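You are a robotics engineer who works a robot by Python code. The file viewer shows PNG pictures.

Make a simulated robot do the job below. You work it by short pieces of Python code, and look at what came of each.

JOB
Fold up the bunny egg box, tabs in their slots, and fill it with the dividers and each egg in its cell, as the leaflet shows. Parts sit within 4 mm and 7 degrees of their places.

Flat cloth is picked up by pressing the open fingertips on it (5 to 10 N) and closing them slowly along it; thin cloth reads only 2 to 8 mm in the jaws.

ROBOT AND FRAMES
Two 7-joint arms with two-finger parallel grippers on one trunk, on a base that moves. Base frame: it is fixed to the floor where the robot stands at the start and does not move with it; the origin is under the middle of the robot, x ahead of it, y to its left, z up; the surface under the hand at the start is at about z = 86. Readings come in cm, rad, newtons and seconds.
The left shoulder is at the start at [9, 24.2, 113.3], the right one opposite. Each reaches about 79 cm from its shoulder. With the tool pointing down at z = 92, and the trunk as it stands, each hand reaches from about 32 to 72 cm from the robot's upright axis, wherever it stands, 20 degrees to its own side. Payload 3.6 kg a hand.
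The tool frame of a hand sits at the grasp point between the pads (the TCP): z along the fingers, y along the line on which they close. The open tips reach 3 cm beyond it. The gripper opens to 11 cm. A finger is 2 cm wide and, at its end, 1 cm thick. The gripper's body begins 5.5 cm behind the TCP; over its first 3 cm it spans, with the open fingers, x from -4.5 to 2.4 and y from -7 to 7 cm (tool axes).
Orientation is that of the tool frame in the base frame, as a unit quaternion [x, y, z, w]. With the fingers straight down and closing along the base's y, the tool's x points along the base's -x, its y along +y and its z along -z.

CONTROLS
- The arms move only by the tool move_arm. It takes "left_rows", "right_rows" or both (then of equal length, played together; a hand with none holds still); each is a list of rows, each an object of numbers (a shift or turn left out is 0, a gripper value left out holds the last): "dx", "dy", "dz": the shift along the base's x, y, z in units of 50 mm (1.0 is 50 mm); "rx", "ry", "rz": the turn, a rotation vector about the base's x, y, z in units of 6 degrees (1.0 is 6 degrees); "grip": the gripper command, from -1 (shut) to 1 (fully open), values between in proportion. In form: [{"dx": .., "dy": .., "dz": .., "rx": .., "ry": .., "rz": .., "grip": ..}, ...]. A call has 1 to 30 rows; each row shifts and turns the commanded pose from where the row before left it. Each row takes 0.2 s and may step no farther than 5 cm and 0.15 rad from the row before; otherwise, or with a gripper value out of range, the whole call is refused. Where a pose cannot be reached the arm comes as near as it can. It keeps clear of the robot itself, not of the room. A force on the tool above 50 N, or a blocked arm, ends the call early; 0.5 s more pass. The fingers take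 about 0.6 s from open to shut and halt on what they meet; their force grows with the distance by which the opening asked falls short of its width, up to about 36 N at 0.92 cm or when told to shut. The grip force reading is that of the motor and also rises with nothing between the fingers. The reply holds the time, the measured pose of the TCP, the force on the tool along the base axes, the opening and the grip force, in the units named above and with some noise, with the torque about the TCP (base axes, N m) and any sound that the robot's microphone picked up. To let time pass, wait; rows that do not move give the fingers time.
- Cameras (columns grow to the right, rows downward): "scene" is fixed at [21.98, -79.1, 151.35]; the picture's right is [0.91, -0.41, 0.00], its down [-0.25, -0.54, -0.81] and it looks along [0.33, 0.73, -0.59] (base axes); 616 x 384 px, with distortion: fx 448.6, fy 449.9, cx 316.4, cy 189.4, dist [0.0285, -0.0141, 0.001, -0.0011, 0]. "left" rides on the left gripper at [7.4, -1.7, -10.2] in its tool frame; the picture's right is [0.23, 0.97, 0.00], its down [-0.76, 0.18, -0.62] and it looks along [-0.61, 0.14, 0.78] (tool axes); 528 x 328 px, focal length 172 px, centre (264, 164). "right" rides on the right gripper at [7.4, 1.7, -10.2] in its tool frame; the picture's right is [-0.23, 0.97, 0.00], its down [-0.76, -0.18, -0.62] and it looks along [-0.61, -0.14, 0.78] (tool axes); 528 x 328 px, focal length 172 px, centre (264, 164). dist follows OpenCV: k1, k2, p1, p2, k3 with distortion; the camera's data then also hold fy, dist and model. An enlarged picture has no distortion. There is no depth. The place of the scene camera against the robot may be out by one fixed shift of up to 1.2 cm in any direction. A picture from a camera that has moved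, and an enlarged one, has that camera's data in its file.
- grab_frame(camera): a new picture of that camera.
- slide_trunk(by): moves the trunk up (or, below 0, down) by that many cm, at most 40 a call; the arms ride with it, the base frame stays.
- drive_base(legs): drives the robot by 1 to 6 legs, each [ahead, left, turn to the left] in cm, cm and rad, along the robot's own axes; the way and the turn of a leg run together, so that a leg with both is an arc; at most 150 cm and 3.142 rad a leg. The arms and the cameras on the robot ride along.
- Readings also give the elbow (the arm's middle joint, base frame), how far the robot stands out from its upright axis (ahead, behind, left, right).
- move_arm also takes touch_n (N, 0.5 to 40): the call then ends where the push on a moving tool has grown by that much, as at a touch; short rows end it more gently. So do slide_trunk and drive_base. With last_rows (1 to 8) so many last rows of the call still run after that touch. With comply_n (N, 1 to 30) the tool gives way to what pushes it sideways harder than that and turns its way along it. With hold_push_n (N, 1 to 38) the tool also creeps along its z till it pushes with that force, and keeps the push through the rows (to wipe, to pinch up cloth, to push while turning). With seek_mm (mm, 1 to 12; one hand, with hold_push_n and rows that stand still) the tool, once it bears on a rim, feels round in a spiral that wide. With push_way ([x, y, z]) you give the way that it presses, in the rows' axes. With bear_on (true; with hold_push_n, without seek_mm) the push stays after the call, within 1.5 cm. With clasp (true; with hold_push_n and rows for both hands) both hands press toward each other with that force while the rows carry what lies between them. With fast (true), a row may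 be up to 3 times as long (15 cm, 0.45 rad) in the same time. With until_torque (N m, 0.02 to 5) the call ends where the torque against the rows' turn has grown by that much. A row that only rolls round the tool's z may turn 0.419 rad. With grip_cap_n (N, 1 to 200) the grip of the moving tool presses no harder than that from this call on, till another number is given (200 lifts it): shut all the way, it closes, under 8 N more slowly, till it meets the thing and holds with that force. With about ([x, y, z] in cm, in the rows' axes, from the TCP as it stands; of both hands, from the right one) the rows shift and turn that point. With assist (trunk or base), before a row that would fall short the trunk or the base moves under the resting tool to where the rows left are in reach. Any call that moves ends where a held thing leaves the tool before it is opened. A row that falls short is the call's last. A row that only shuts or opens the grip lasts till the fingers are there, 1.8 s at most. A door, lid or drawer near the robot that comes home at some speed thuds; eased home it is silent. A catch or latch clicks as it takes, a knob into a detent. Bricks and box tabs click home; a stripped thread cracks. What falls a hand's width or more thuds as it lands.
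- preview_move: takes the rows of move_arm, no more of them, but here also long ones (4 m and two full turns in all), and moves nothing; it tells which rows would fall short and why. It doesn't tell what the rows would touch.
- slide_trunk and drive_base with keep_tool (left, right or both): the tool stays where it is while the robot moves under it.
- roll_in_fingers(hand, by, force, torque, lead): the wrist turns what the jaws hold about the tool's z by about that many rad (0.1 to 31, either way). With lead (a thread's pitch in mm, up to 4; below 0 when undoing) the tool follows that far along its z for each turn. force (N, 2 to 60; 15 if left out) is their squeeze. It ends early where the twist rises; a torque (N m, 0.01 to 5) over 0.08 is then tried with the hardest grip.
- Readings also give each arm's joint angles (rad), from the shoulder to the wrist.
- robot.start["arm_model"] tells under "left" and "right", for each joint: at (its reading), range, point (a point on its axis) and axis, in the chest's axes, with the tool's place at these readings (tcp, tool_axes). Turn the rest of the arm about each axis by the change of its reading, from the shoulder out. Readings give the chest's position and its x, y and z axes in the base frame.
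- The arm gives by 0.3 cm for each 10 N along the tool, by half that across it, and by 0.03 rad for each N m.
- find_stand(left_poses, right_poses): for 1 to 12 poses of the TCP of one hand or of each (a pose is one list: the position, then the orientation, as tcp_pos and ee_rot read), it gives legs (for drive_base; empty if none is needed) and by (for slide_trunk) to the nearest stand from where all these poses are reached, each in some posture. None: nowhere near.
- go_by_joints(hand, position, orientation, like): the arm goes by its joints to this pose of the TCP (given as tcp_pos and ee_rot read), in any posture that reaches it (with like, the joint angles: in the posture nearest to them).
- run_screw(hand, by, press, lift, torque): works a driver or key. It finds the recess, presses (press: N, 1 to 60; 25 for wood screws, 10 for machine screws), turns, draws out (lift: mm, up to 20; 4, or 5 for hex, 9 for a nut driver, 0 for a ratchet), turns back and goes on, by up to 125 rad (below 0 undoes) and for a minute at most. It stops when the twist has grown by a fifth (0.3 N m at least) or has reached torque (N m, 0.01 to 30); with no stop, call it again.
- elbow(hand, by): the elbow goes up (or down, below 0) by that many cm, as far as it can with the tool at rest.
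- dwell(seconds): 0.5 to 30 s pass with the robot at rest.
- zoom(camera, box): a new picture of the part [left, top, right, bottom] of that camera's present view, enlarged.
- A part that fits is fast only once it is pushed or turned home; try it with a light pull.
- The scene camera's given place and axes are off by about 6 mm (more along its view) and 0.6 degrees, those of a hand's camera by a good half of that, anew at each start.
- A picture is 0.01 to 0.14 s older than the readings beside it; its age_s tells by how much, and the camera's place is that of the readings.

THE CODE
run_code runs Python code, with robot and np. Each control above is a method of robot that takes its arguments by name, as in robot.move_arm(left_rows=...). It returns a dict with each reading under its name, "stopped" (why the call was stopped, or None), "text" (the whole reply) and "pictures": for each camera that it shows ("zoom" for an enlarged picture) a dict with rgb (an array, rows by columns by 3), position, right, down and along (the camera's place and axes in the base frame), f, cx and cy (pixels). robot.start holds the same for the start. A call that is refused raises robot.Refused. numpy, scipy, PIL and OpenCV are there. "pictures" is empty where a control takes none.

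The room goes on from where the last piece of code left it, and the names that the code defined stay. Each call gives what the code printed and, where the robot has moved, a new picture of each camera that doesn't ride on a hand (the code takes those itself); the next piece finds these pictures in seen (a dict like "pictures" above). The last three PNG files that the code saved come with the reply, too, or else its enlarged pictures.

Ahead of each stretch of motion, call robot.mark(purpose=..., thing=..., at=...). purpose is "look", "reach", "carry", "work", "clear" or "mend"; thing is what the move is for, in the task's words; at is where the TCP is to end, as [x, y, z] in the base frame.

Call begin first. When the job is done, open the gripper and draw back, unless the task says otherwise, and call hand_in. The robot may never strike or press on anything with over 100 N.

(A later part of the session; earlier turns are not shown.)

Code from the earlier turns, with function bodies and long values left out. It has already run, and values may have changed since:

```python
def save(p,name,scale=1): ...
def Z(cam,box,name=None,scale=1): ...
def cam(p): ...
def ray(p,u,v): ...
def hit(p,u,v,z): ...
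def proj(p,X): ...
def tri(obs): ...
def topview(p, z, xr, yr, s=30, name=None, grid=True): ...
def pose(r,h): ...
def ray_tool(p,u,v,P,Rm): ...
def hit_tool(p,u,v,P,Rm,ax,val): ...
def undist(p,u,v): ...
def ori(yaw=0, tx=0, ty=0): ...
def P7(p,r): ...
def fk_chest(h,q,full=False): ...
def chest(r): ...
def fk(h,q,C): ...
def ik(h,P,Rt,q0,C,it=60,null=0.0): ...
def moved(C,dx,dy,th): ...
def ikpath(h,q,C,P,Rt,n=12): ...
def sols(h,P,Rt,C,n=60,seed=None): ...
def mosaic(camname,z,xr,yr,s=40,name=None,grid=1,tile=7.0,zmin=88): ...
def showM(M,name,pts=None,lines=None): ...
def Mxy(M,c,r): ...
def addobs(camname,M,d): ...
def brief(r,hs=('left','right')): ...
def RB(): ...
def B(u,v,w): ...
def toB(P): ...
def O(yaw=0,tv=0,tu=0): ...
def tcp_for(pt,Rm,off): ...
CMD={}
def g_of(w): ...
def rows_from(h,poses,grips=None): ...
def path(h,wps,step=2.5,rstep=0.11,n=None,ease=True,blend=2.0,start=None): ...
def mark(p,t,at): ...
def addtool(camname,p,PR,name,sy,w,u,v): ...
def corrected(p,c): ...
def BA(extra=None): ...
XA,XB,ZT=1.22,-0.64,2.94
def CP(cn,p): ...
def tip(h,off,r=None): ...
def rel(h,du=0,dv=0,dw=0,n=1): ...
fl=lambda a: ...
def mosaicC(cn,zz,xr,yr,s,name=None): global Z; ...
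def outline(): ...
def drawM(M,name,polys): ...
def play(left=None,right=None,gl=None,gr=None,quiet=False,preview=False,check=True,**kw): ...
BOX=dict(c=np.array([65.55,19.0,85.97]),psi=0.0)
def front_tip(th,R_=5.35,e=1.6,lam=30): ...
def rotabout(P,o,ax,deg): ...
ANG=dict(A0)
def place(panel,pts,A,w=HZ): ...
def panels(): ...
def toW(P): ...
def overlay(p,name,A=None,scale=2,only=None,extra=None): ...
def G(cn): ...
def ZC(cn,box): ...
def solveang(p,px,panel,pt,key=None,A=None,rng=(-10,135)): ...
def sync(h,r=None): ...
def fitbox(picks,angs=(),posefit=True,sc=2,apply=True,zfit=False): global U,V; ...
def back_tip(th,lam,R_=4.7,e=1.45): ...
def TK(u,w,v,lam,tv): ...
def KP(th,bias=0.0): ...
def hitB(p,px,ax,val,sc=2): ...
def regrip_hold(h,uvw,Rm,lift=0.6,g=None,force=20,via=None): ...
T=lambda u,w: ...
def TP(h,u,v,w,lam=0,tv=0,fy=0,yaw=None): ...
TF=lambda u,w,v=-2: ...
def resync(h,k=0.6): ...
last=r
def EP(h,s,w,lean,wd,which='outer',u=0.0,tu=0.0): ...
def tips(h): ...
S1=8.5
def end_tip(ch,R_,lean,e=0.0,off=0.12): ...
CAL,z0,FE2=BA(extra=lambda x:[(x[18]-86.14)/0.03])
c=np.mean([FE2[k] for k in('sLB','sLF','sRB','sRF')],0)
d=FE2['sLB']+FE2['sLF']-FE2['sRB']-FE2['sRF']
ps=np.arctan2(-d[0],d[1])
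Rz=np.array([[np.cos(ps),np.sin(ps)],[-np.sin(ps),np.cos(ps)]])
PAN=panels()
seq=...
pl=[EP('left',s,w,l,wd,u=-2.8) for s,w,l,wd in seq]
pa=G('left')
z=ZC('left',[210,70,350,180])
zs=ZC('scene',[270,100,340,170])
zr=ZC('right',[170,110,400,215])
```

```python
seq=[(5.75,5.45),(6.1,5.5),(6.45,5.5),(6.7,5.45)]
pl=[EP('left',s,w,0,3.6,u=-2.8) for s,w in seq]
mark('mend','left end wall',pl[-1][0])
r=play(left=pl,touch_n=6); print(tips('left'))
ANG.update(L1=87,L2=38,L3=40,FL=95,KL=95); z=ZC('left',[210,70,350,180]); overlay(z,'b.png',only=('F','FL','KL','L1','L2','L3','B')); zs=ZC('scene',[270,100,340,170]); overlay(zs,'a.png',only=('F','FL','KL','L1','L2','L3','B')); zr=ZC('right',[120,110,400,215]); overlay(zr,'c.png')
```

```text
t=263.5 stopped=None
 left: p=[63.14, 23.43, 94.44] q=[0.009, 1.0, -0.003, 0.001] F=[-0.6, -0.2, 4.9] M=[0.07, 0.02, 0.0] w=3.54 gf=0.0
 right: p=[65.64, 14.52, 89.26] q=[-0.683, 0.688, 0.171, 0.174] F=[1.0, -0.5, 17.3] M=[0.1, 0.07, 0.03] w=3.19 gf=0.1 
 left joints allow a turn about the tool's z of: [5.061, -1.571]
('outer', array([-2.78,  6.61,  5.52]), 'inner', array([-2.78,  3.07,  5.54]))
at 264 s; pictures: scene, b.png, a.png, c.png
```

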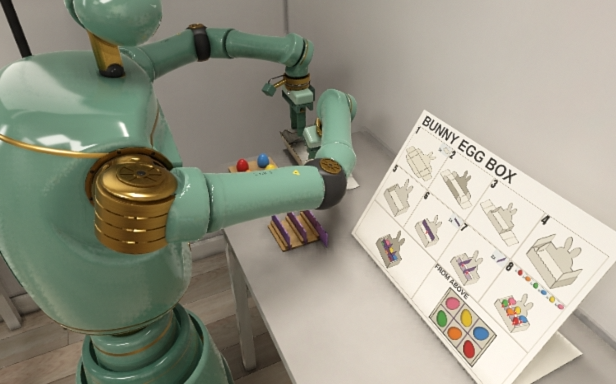

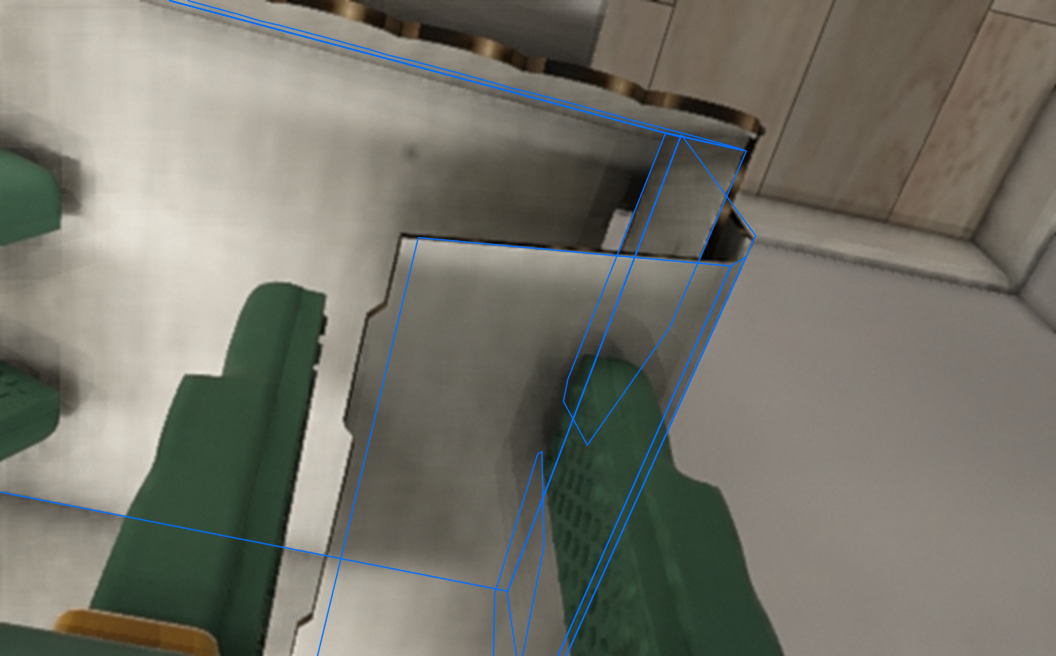

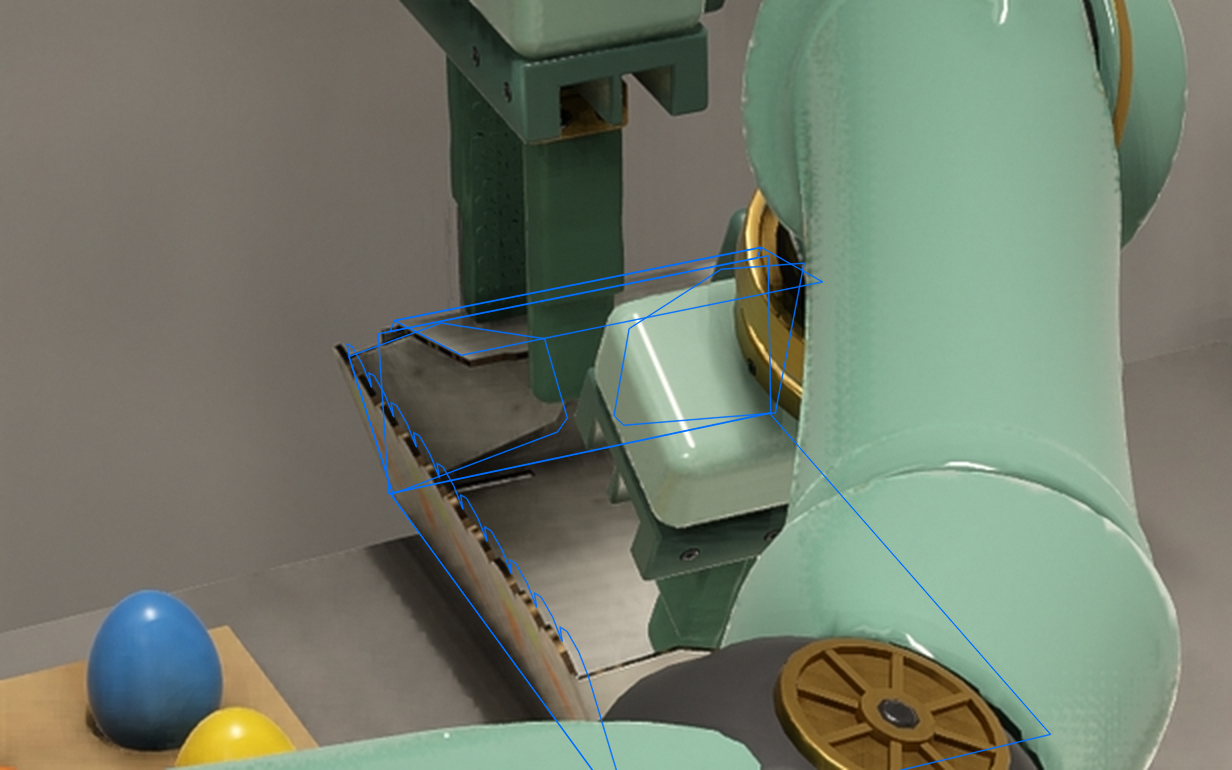

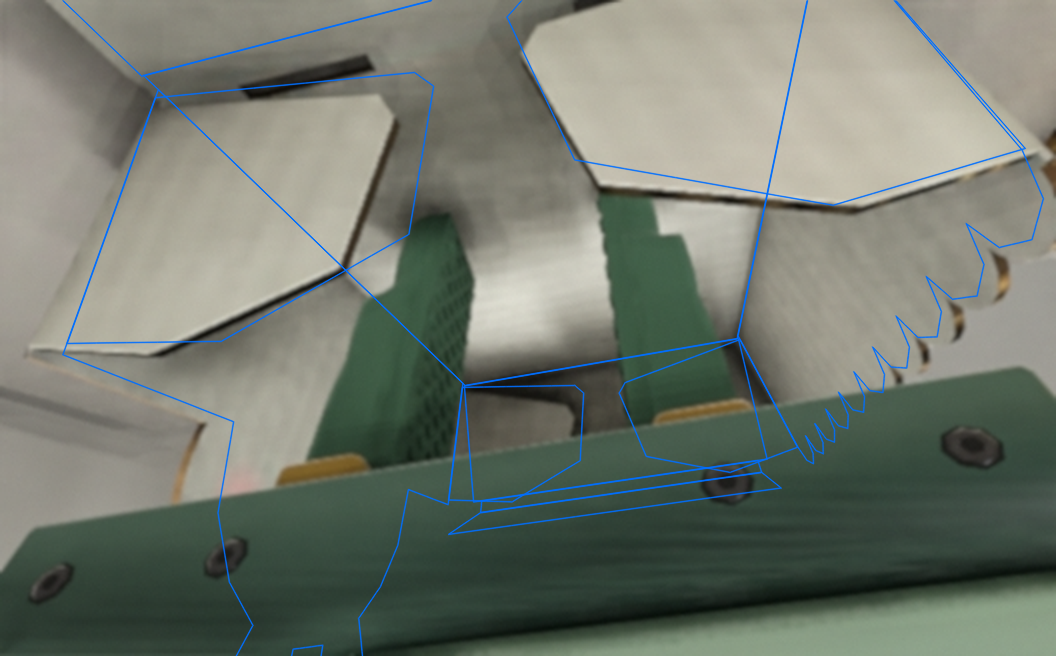

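```python
seq=[(6.75,5.8),(6.9,6.15),(7.05,6.45)]
pl=[EP('left',s,w,0,3.6,u=-2.8) for s,w in seq]
mark('mend','left inner flap',pl[-1][0])
r=play(left=pl,quiet=True); print(tips('left'),last['left_contact_force'])
sync('right'); P,R0=CMD['right']; Pm=pose(last,'right')[0]
up=[(0.5*(P+Pm),R0),(Pm+[0,0,0.15],R0),(Pm+[0,0,1.0],R0)]
pr=up+path('right',[TP('right',0,-4.6,4.8,0,-24),TP('right',0,-6.0,7.2,0,-16),TP('right',0,-8.5,7.2,0,-8)],step=1.5,blend=1.0,start=up[-1])
mark('mend','right corner flaps (to hold the long walls upright)',pr[-1][0])
r=play(right=pr,gr=[None]*9+[g_of(7.6)]); print(tip('right',[.17,0,ZT]))
pr_=G('right'); overlay(pr_,'a.png'); zr=ZC('right',[160,50,380,190]); save(zr,'b.png',2); overlay(G('left'),'c.png')
```

```text
('outer', array([-2.68,  7.1 ,  6.44]), 'inner', array([-2.68,  3.52,  6.46])) [0.6, 0.7, -0.2]
t=267.5 stopped=None
 left: p=[63.29, 23.9, 95.44] q=[0.009, 1.0, -0.003, 0.0] F=[1.0, 0.5, 0.6] M=[0.02, -0.01, 0.01] w=3.58 gf=0.7
 right: p=[65.61, 9.66, 95.75] q=[-0.699, 0.712, 0.046, 0.046] F=[-0.6, 0.3, 0.0] M=[0.0, -0.01, 0.04] w=7.6 gf=0.1 
 right joints allow a turn about the tool's z of: [3.142, -3.316]
[ 0.22031762 -8.65081759  6.84281675]
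at 267 s; pictures: scene, a.png, b.png, c.png
```

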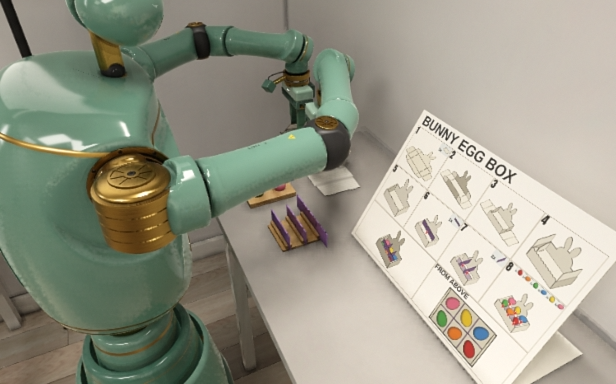

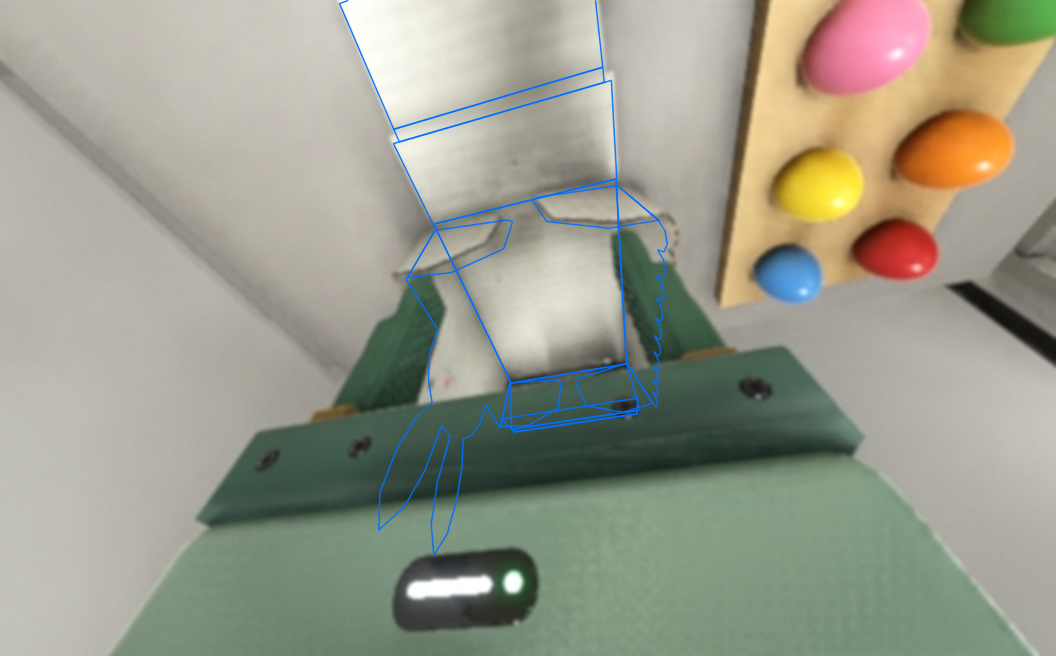

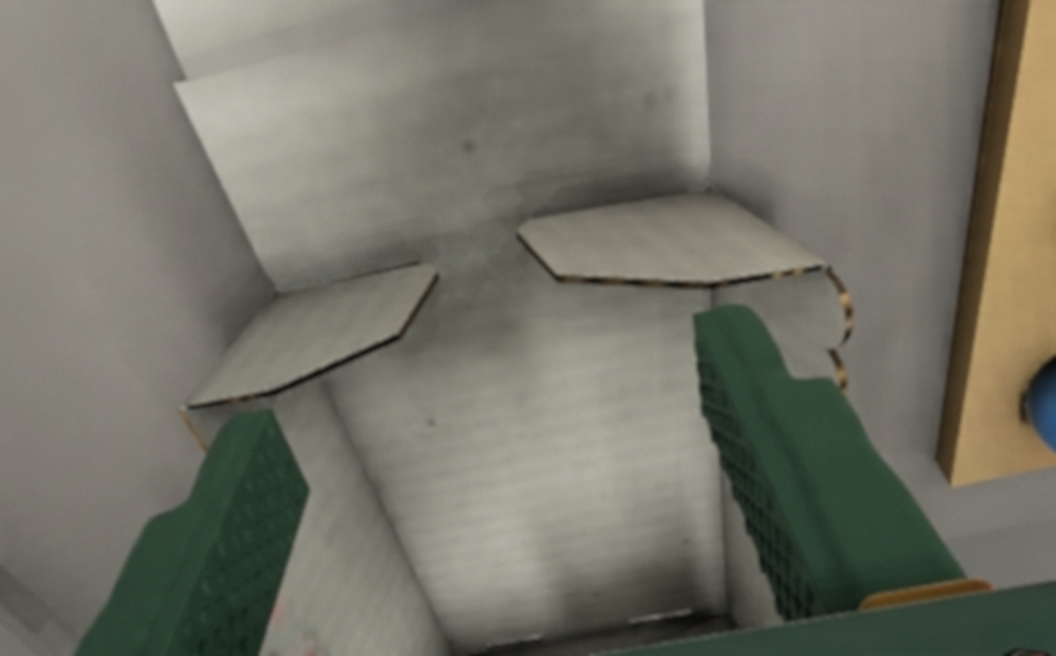

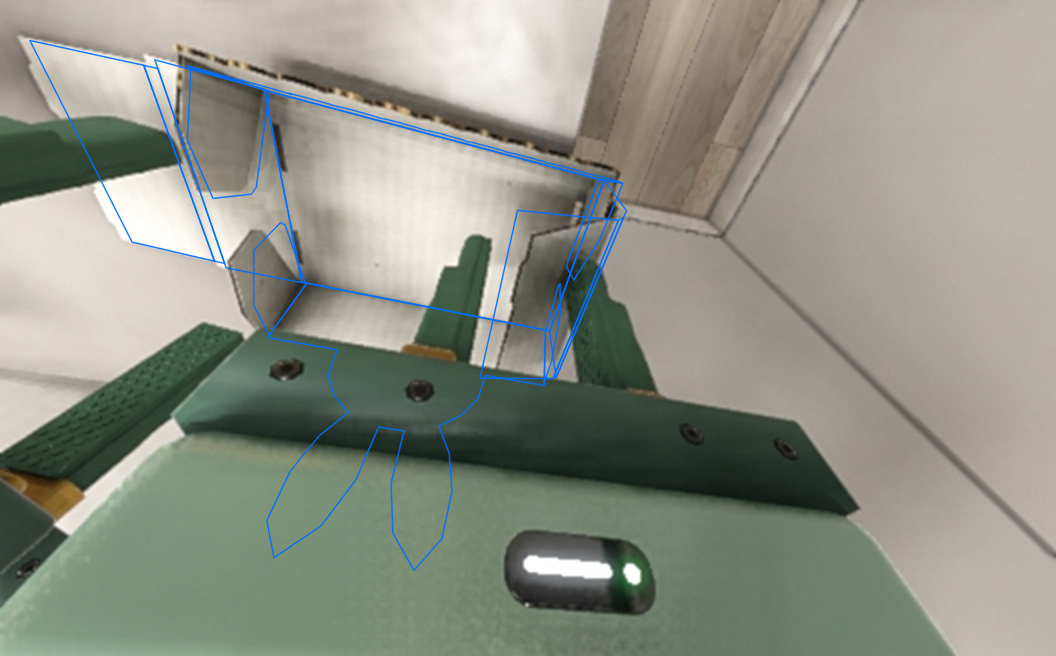

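```python
pl_=G('left')
fitbox([(zr,(188,406),'K',(9.92,-8.2),0.085),(zr,(272,392),'KR',(9.9,-10.7),0.085),(zr,(400,337),'KR',(8.37,-13.15),0.085),(zr,(826,268),'F',(-9.92,-8.2),0.085),(zr,(712,286),'FR',(-9.9,-10.7),0.085),(zr,(557,279),'FR',(-8.37,-13.15),0.085),
 (zr,(468,146),'B',(-0.21,-10.47)),(zr,(431,423),'B',(2.88,-3.23)),(zr,(686,541),'B',(-4.05,3.9)),(zr,(175,84),'B',(5.42,-13.15)),
 (pl_,(229,270),'KR',(9.9,-10.7),0.085),(pl_,(182,55),'F',(-9.92,-8.2),0.085),(pl_,(377,266),'B',(2.88,-3.23))],('F','K','FR','KR'))
for k,pt in(('FR',(-9.9,-10.7)),('KR',(9.9,-10.7))): print(k,place(k,[pt],ANG).round(2))
print(tip('right',[.17,3.8,ZT]),tip('right',[.17,-3.8,ZT]))
overlay(zr,'a.png')
```

```text
box [65.59 18.22] -1.77 {'F': np.float64(72.7), 'K': np.float64(78.2), 'FR': np.float64(79.4), 'KR': np.float64(82.4)} err [0.38 0.66 0.74 0.11 0.07 0.02 0.07 0.1  0.12 0.1  1.74 0.08 0.02]
FR [[-4.38 -8.66  5.13]]
KR [[ 3.88 -8.53  5.02]]
[-3.52283905 -8.38538774  6.84736256] [ 4.07655968 -8.2902237   6.83827093]
at 267 s; pictures: a.png
```

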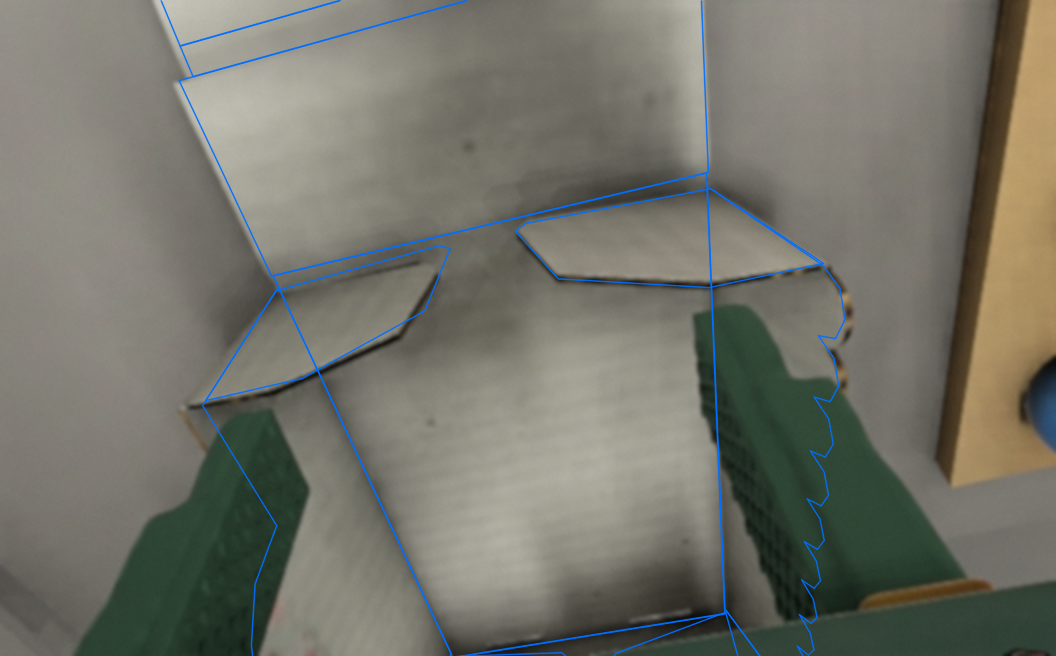

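```python
fitbox([(zr,(188,406),'K',(9.92,-8.2),0.085),(zr,(272,392),'KR',(9.9,-10.7),0.085),(zr,(400,337),'KR',(8.37,-13.15),0.085),(zr,(826,268),'F',(-9.92,-8.2),0.085),(zr,(712,286),'FR',(-9.9,-10.7),0.085),(zr,(557,279),'FR',(-8.37,-13.15),0.085),
 (zr,(468,146),'B',(-0.21,-10.47)),(zr,(431,423),'B',(2.88,-3.23)),(zr,(686,541),'B',(-4.05,3.9)),(zr,(175,84),'B',(5.42,-13.15)),(pl_,(182,55),'F',(-9.92,-8.2),0.085),(pl_,(377,266),'B',(2.88,-3.23))],('F','K','FR','KR'))
ap={k:place(k,[pt],ANG)[0] for k,pt in(('FR',(-9.9,-10.7)),('KR',(9.9,-10.7)))}; print(ap)
resync('right',0.7)
def TC(h,u,v,w,lam=0,tv=0,yaw=None):
    Rm=O((-90 if h=='left' else 90) if yaw is None else yaw,tv,lam); return (tcp_for(B(u,v,w),Rm,[.17,0,ZT]),Rm)
print(tip('right',[.17,0,ZT]))
```

```text
box [65.54 18.28] -1.34 {'F': np.float64(72.6), 'K': np.float64(70.9), 'FR': np.float64(78.8), 'KR': np.float64(83.2)} err [0.05 0.05 0.03 0.1  0.07 0.02 0.02 0.02 0.04 0.04 0.08 0.08]
{'FR': array([-4.39606782, -8.68772263,  5.13221746]), 'KR': array([ 4.51719433, -8.49573132,  5.16914293])}
[ 0.26576193 -8.40445592  6.84281675]
at 267 s; pictures: none, as the robot has not moved
```

```python
mark('mend','right corner flaps (to hold the long walls upright)',TC('right',0.06,-8.55,5.1,0,-3)[0])
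r=play(right=[TC('right',0.15,-8.5,6.4,0,-6),TC('right',0.06,-8.55,5.9,0,-3),TC('right',0.06,-8.55,5.7,0,-3)],gr=g_of(8.2),quiet=True); print(tip('right',[.17,0,ZT]))
r=play(right=[TC('right',0.06,-8.55,w,0,-3) for w in (5.5,5.35,5.2,5.1,5.0,4.9,4.8)],touch_n=2.5); print(tip('right',[.17,0,ZT]))
zr=ZC('right',[160,60,380,200]); overlay(zr,'b.png')
```

```text
[-0.01978209 -8.54864319  5.61518942]
t=270.4 stopped=stopped in row 5 (right hand): the force on the tool changed by as much as was asked; the commanded pose now lies on the row's line, as far along as the tool got
 left: p=[63.28, 23.91, 95.42] q=[0.009, 1.0, -0.003, 0.0] F=[-0.4, 0.2, 0.5] M=[0.02, 0.01, 0.0] w=3.58 gf=0.0
 right: p=[65.35, 9.77, 94.06] q=[-0.697, 0.716, 0.017, 0.019] F=[-0.1, 0.9, 0.4] M=[0.0, -0.04, -0.04] w=8.2 gf=0.1 
 right joints allow a turn about the tool's z of: [3.142, -3.316] | stopped in row 5 (right hand): the force on the tool changed by as much as was asked; the commanded pose now lies on the row's line, as far along as the tool got
[ 0.01409785 -8.53373628  5.1451637 ]
at 270 s; pictures: scene, b.png
```

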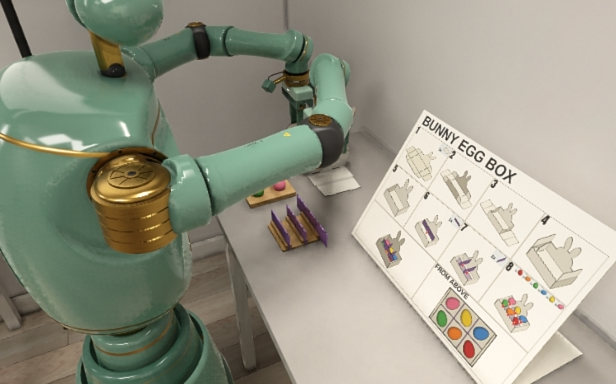

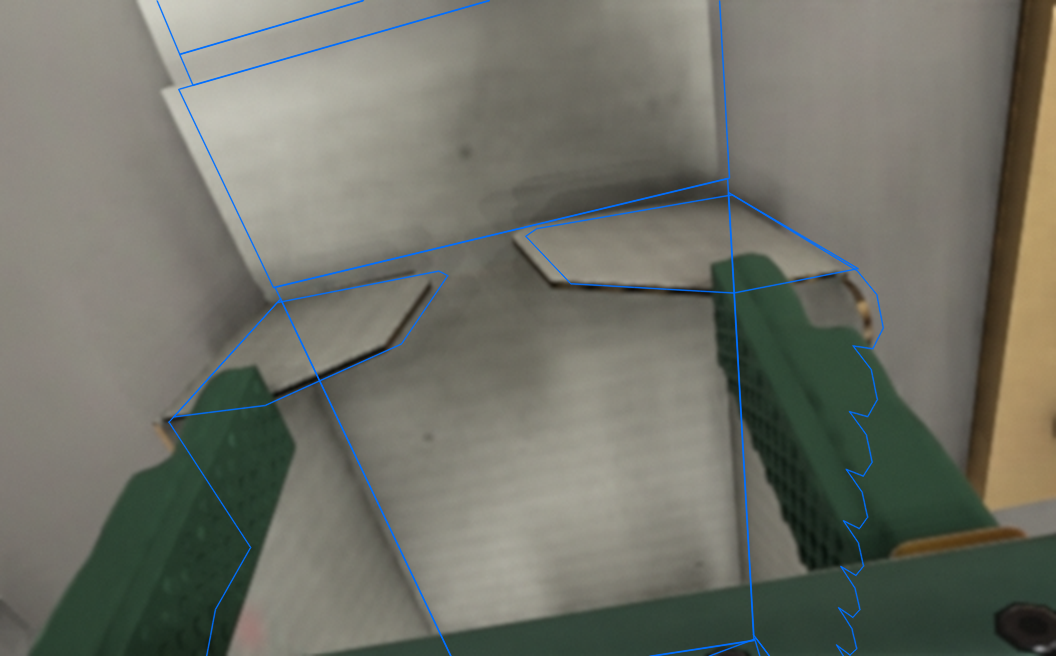

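```python
seq=[(8.2,4.98),(7.8,4.94),(7.35,4.9),(6.9,4.84),(6.45,4.77),(6.0,4.68),(5.6,4.58),(5.2,4.48),(5.2,4.45),(5.2,4.45)]
pr=[TC('right',0.06+0.02*min(i,7),-8.55,w,0,-3) for i,(wd,w) in enumerate(seq)]
mark('mend','long walls (draw them upright)',pr[-1][0])
r=play(right=pr,gr=[g_of(q[0]) for q in seq]); print(tip('right',[.17,0,ZT]))
ANG.update(F=89,K=89); pr_=G('right'); overlay(pr_,'a.png'); zr=ZC('right',[160,60,380,200]); overlay(zr,'b.png'); overlay(G('left'),'c.png')
```

```text
t=273.0 stopped=None
 left: p=[63.23, 23.89, 95.24] q=[0.009, 1.0, -0.003, 0.0] F=[-0.2, 0.7, 0.2] M=[0.03, 0.0, 0.02] w=3.58 gf=0.2
 right: p=[65.55, 9.7, 93.62] q=[-0.7, 0.713, 0.017, 0.02] F=[-1.0, -0.5, 9.9] M=[-0.04, -0.08, -0.01] w=5.16 gf=0.1 
 right joints allow a turn about the tool's z of: [3.142, -3.316]
[ 0.22059554 -8.59476925  4.70515235]
at 273 s; pictures: scene, a.png, b.png, c.png
```

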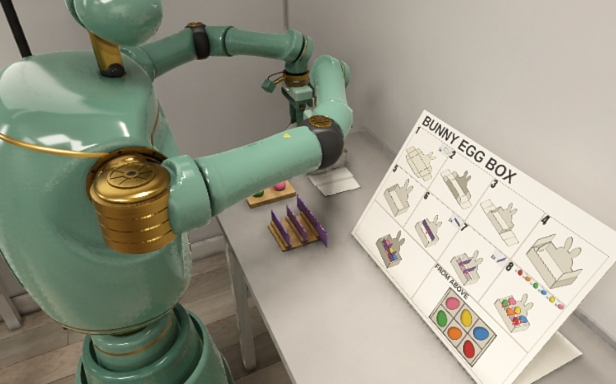

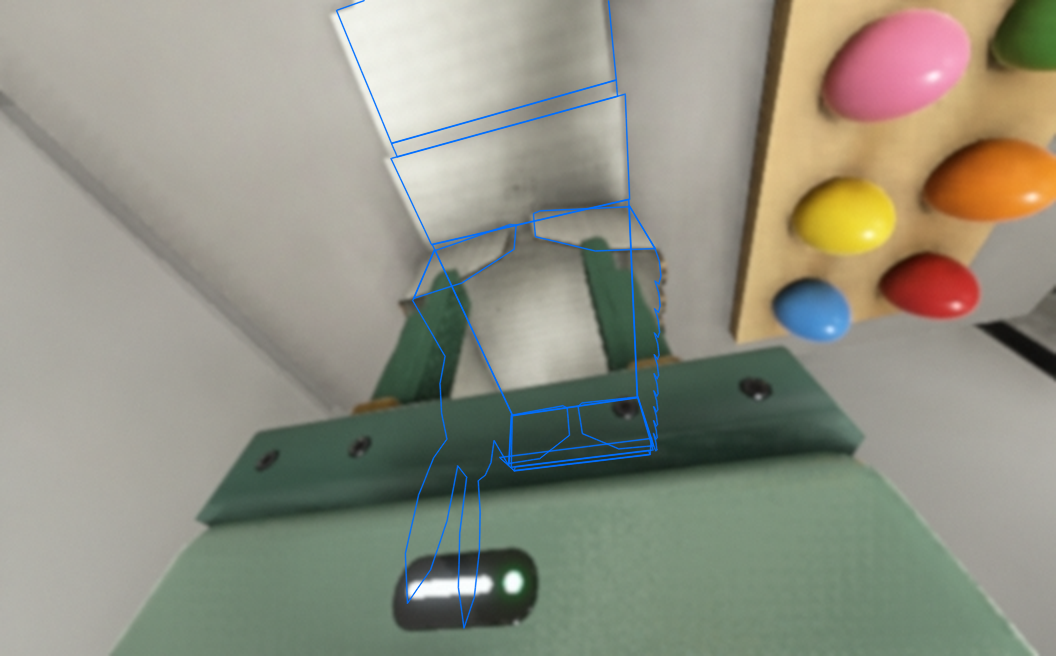

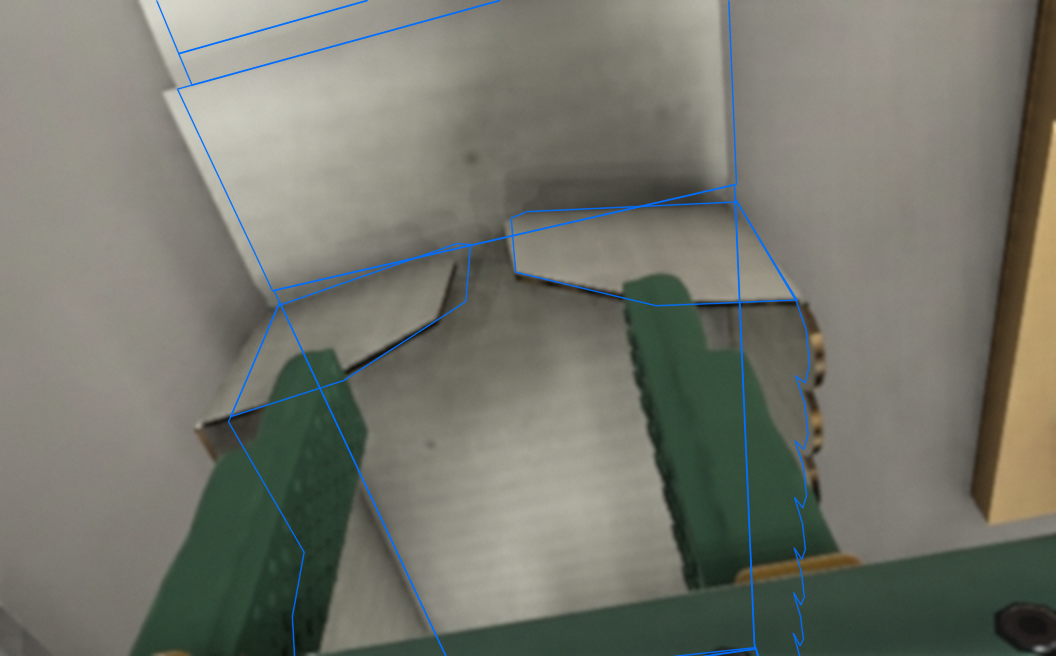

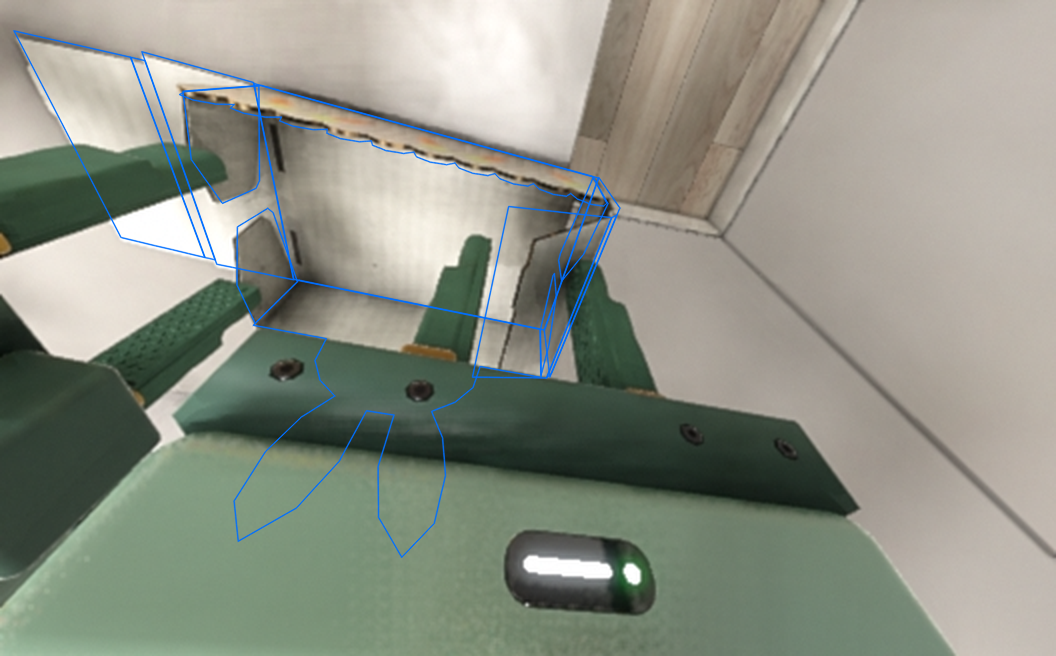

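```python
pr=[TC('right',0.2,-8.55,w,0,-3) for w in (4.42,4.38,4.36,4.36)]
r=play(right=pr,gr=[g_of(4.8),g_of(4.4)]); print(tip('right',[.17,0,ZT]))
zr=ZC('right',[160,60,380,200]); overlay(zr,'b.png'); pl_=G('left'); overlay(pl_,'c.png'); z=ZC('left',[210,70,350,180]); save(z,'a.png',2)
```

```text
t=274.0 stopped=None
 left: p=[63.25, 23.9, 95.24] q=[0.009, 1.0, -0.003, 0.0] F=[0.3, 0.0, 0.0] M=[0.03, -0.01, -0.01] w=3.58 gf=0.4
 right: p=[65.44, 9.86, 93.59] q=[-0.699, 0.714, 0.017, 0.02] F=[0.1, 0.1, 8.4] M=[-0.08, -0.05, -0.02] w=4.39 gf=0.1 
 right joints allow a turn about the tool's z of: [3.142, -3.316]
[ 0.10661232 -8.43741022  4.67515147]
at 274 s; pictures: scene, b.png, c.png, a.png
```

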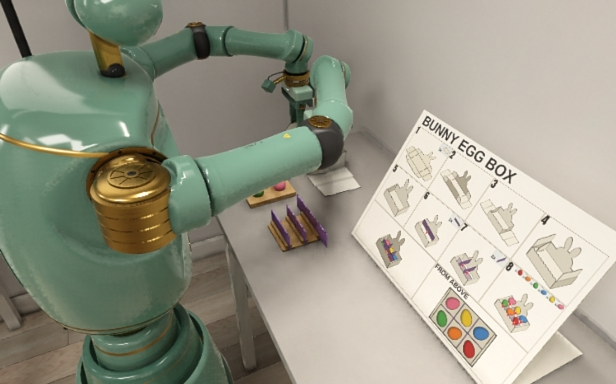

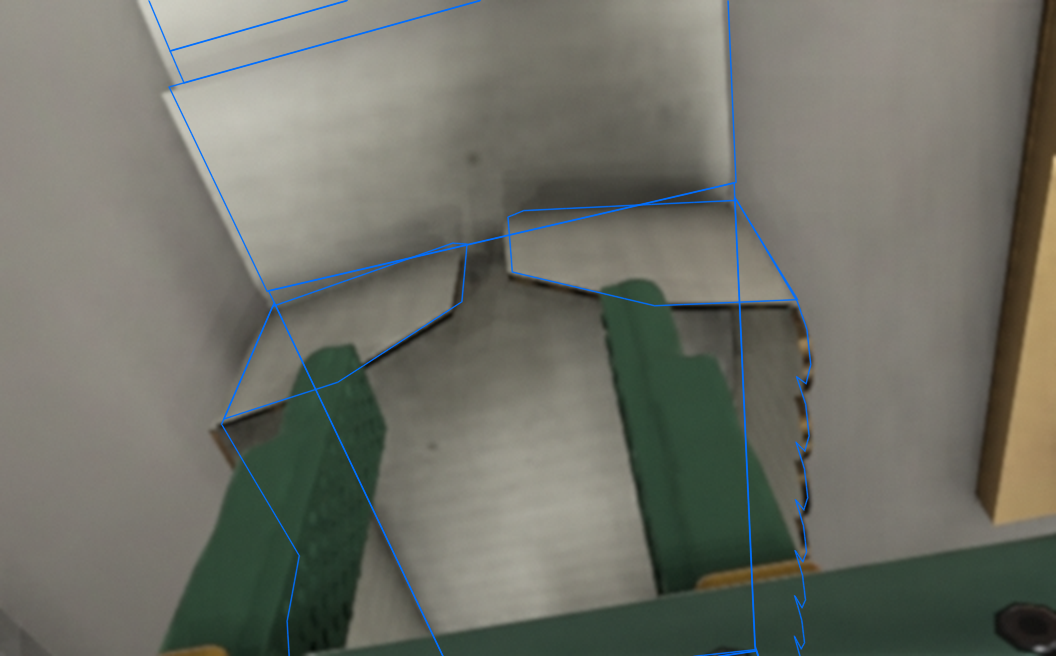

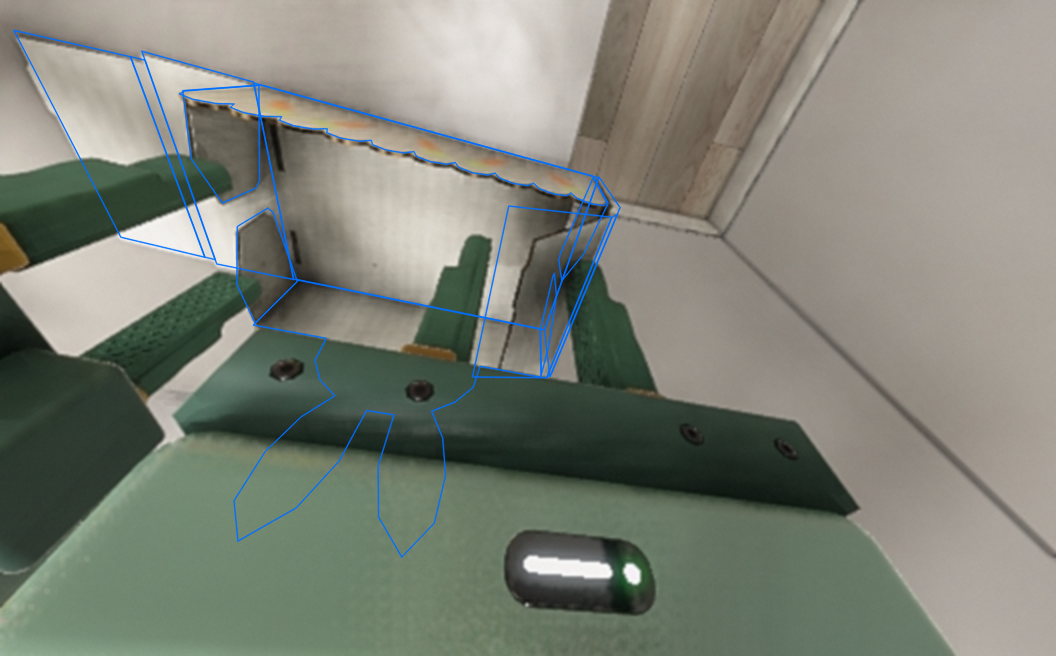

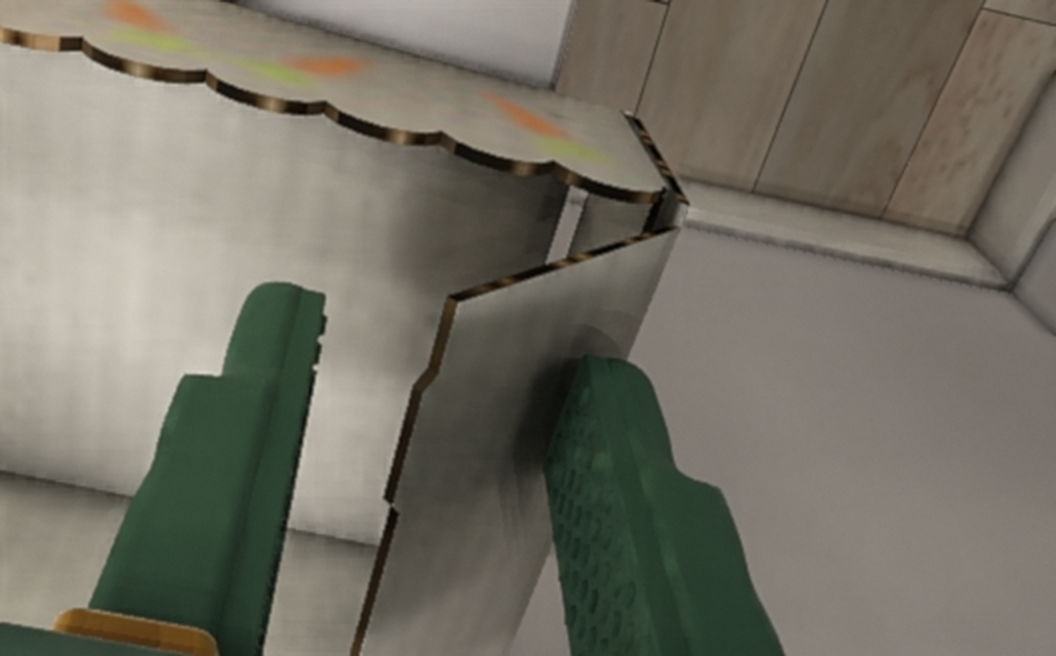

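```python
resync('left',0.7); print(tips('left'))
uL=-2.8
seq=[(7.05,6.1,0,3.6),(6.75,5.75,0,3.6),(6.5,5.4,0,3.6),(6.35,5.05,0,3.6),(6.3,4.9,0,3.6),(6.3,4.9,0,2.6),(6.3,4.9,0,1.6),(6.3,4.9,0,0.7),(6.3,4.9,0,0.7)]
pl=[EP('left',s,w,l,wd,u=uL) for s,w,l,wd in seq]
mark('work','left inner flap (roll over)',pl[-1][0])
r=play(left=pl,gl=[g_of(q[3]) for q in seq]); print(tips('left'))
ANG.update(L1=89,L2=48,L3=50,FL=90,KL=90); z=ZC('left',[210,70,350,180]); overlay(z,'b.png',only=('F','FL','KL','L1','L2','L3','B')); zs=ZC('scene',[270,100,340,170]); overlay(zs,'a.png',only=('F','FL','KL','L1','L2','L3','B'))
```

```text
('outer', array([-2.72,  7.33,  6.32]), 'inner', array([-2.7 ,  3.75,  6.34]))
t=275.9 stopped=None
 left: p=[63.17, 24.24, 94.11] q=[0.015, 1.0, 0.0, 0.0] F=[-0.1, -0.3, 1.9] M=[0.05, -0.02, 0.02] w=0.7 gf=0.0
 right: p=[65.44, 9.86, 93.59] q=[-0.699, 0.714, 0.017, 0.02] F=[0.1, -0.2, 7.7] M=[-0.02, -0.04, -0.03] w=4.39 gf=0.0 
 left joints allow a turn about the tool's z of: [5.061, -1.571]
('outer', array([-2.8 ,  6.25,  5.2 ]), 'inner', array([-2.8 ,  5.55,  5.2 ]))
at 276 s; pictures: scene, b.png, a.png
```

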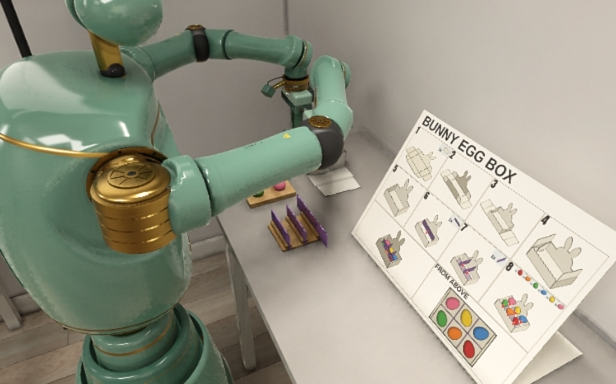

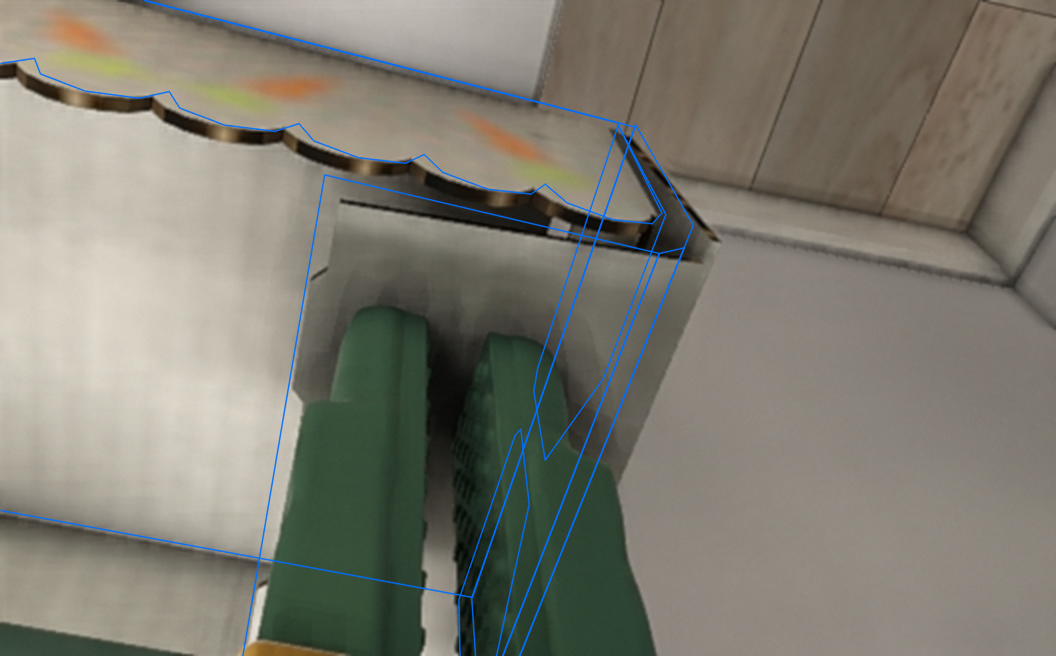

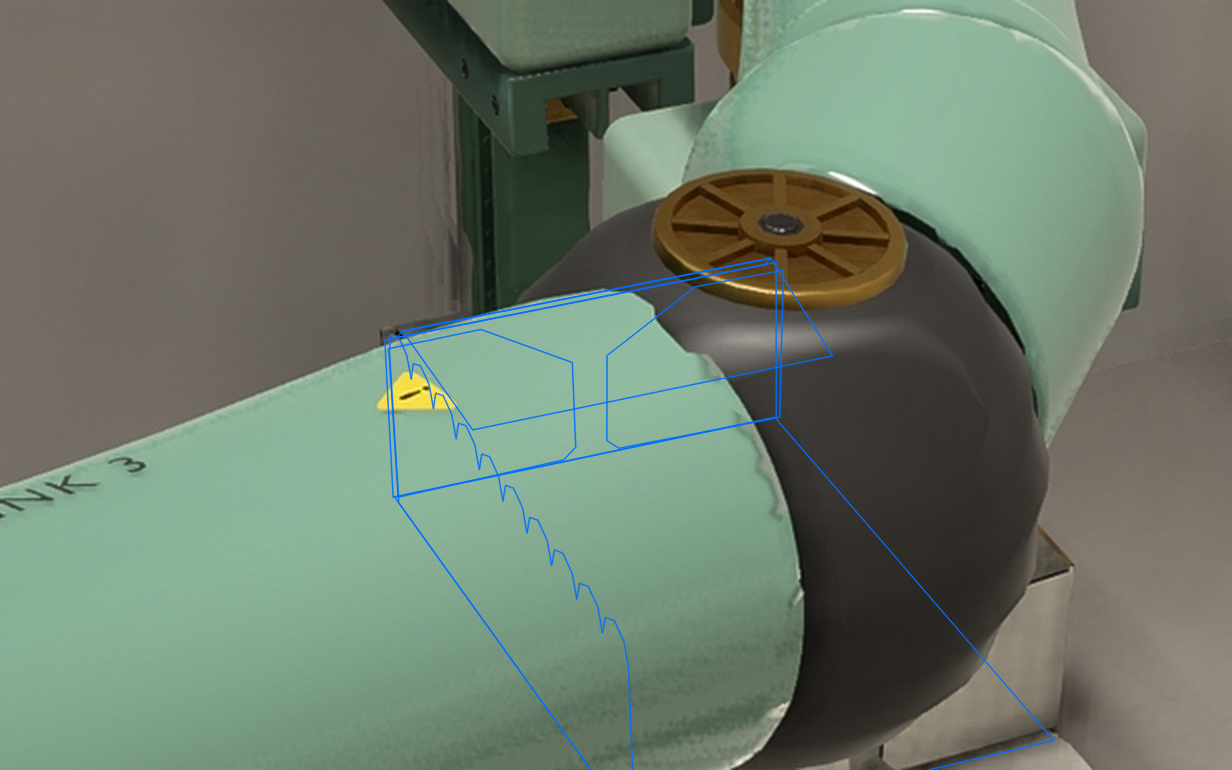

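```python
print(PAN.keys()); print(XA,XB,ZT,S1)
ps=G('scene'); save(ps,'s.png',2)
pl=G('left'); save(pl,'l.png',2)
pr=G('right'); save(pr,'r.png',2)
print(tips('left'), last['left_width'], last['left_contact_force'])
```

```text
dict_keys(['B', 'F', 'K', 'FL', 'FR', 'KL', 'KR', 'L1', 'L2', 'L3', 'R1', 'R2', 'R3'])
1.22 -0.64 2.94 8.5
('outer', array([-2.8 ,  6.25,  5.2 ]), 'inner', array([-2.8 ,  5.55,  5.2 ])) 0.7 [-0.1, -0.3, 1.9]
at 276 s; pictures: s.png, l.png, r.png
```

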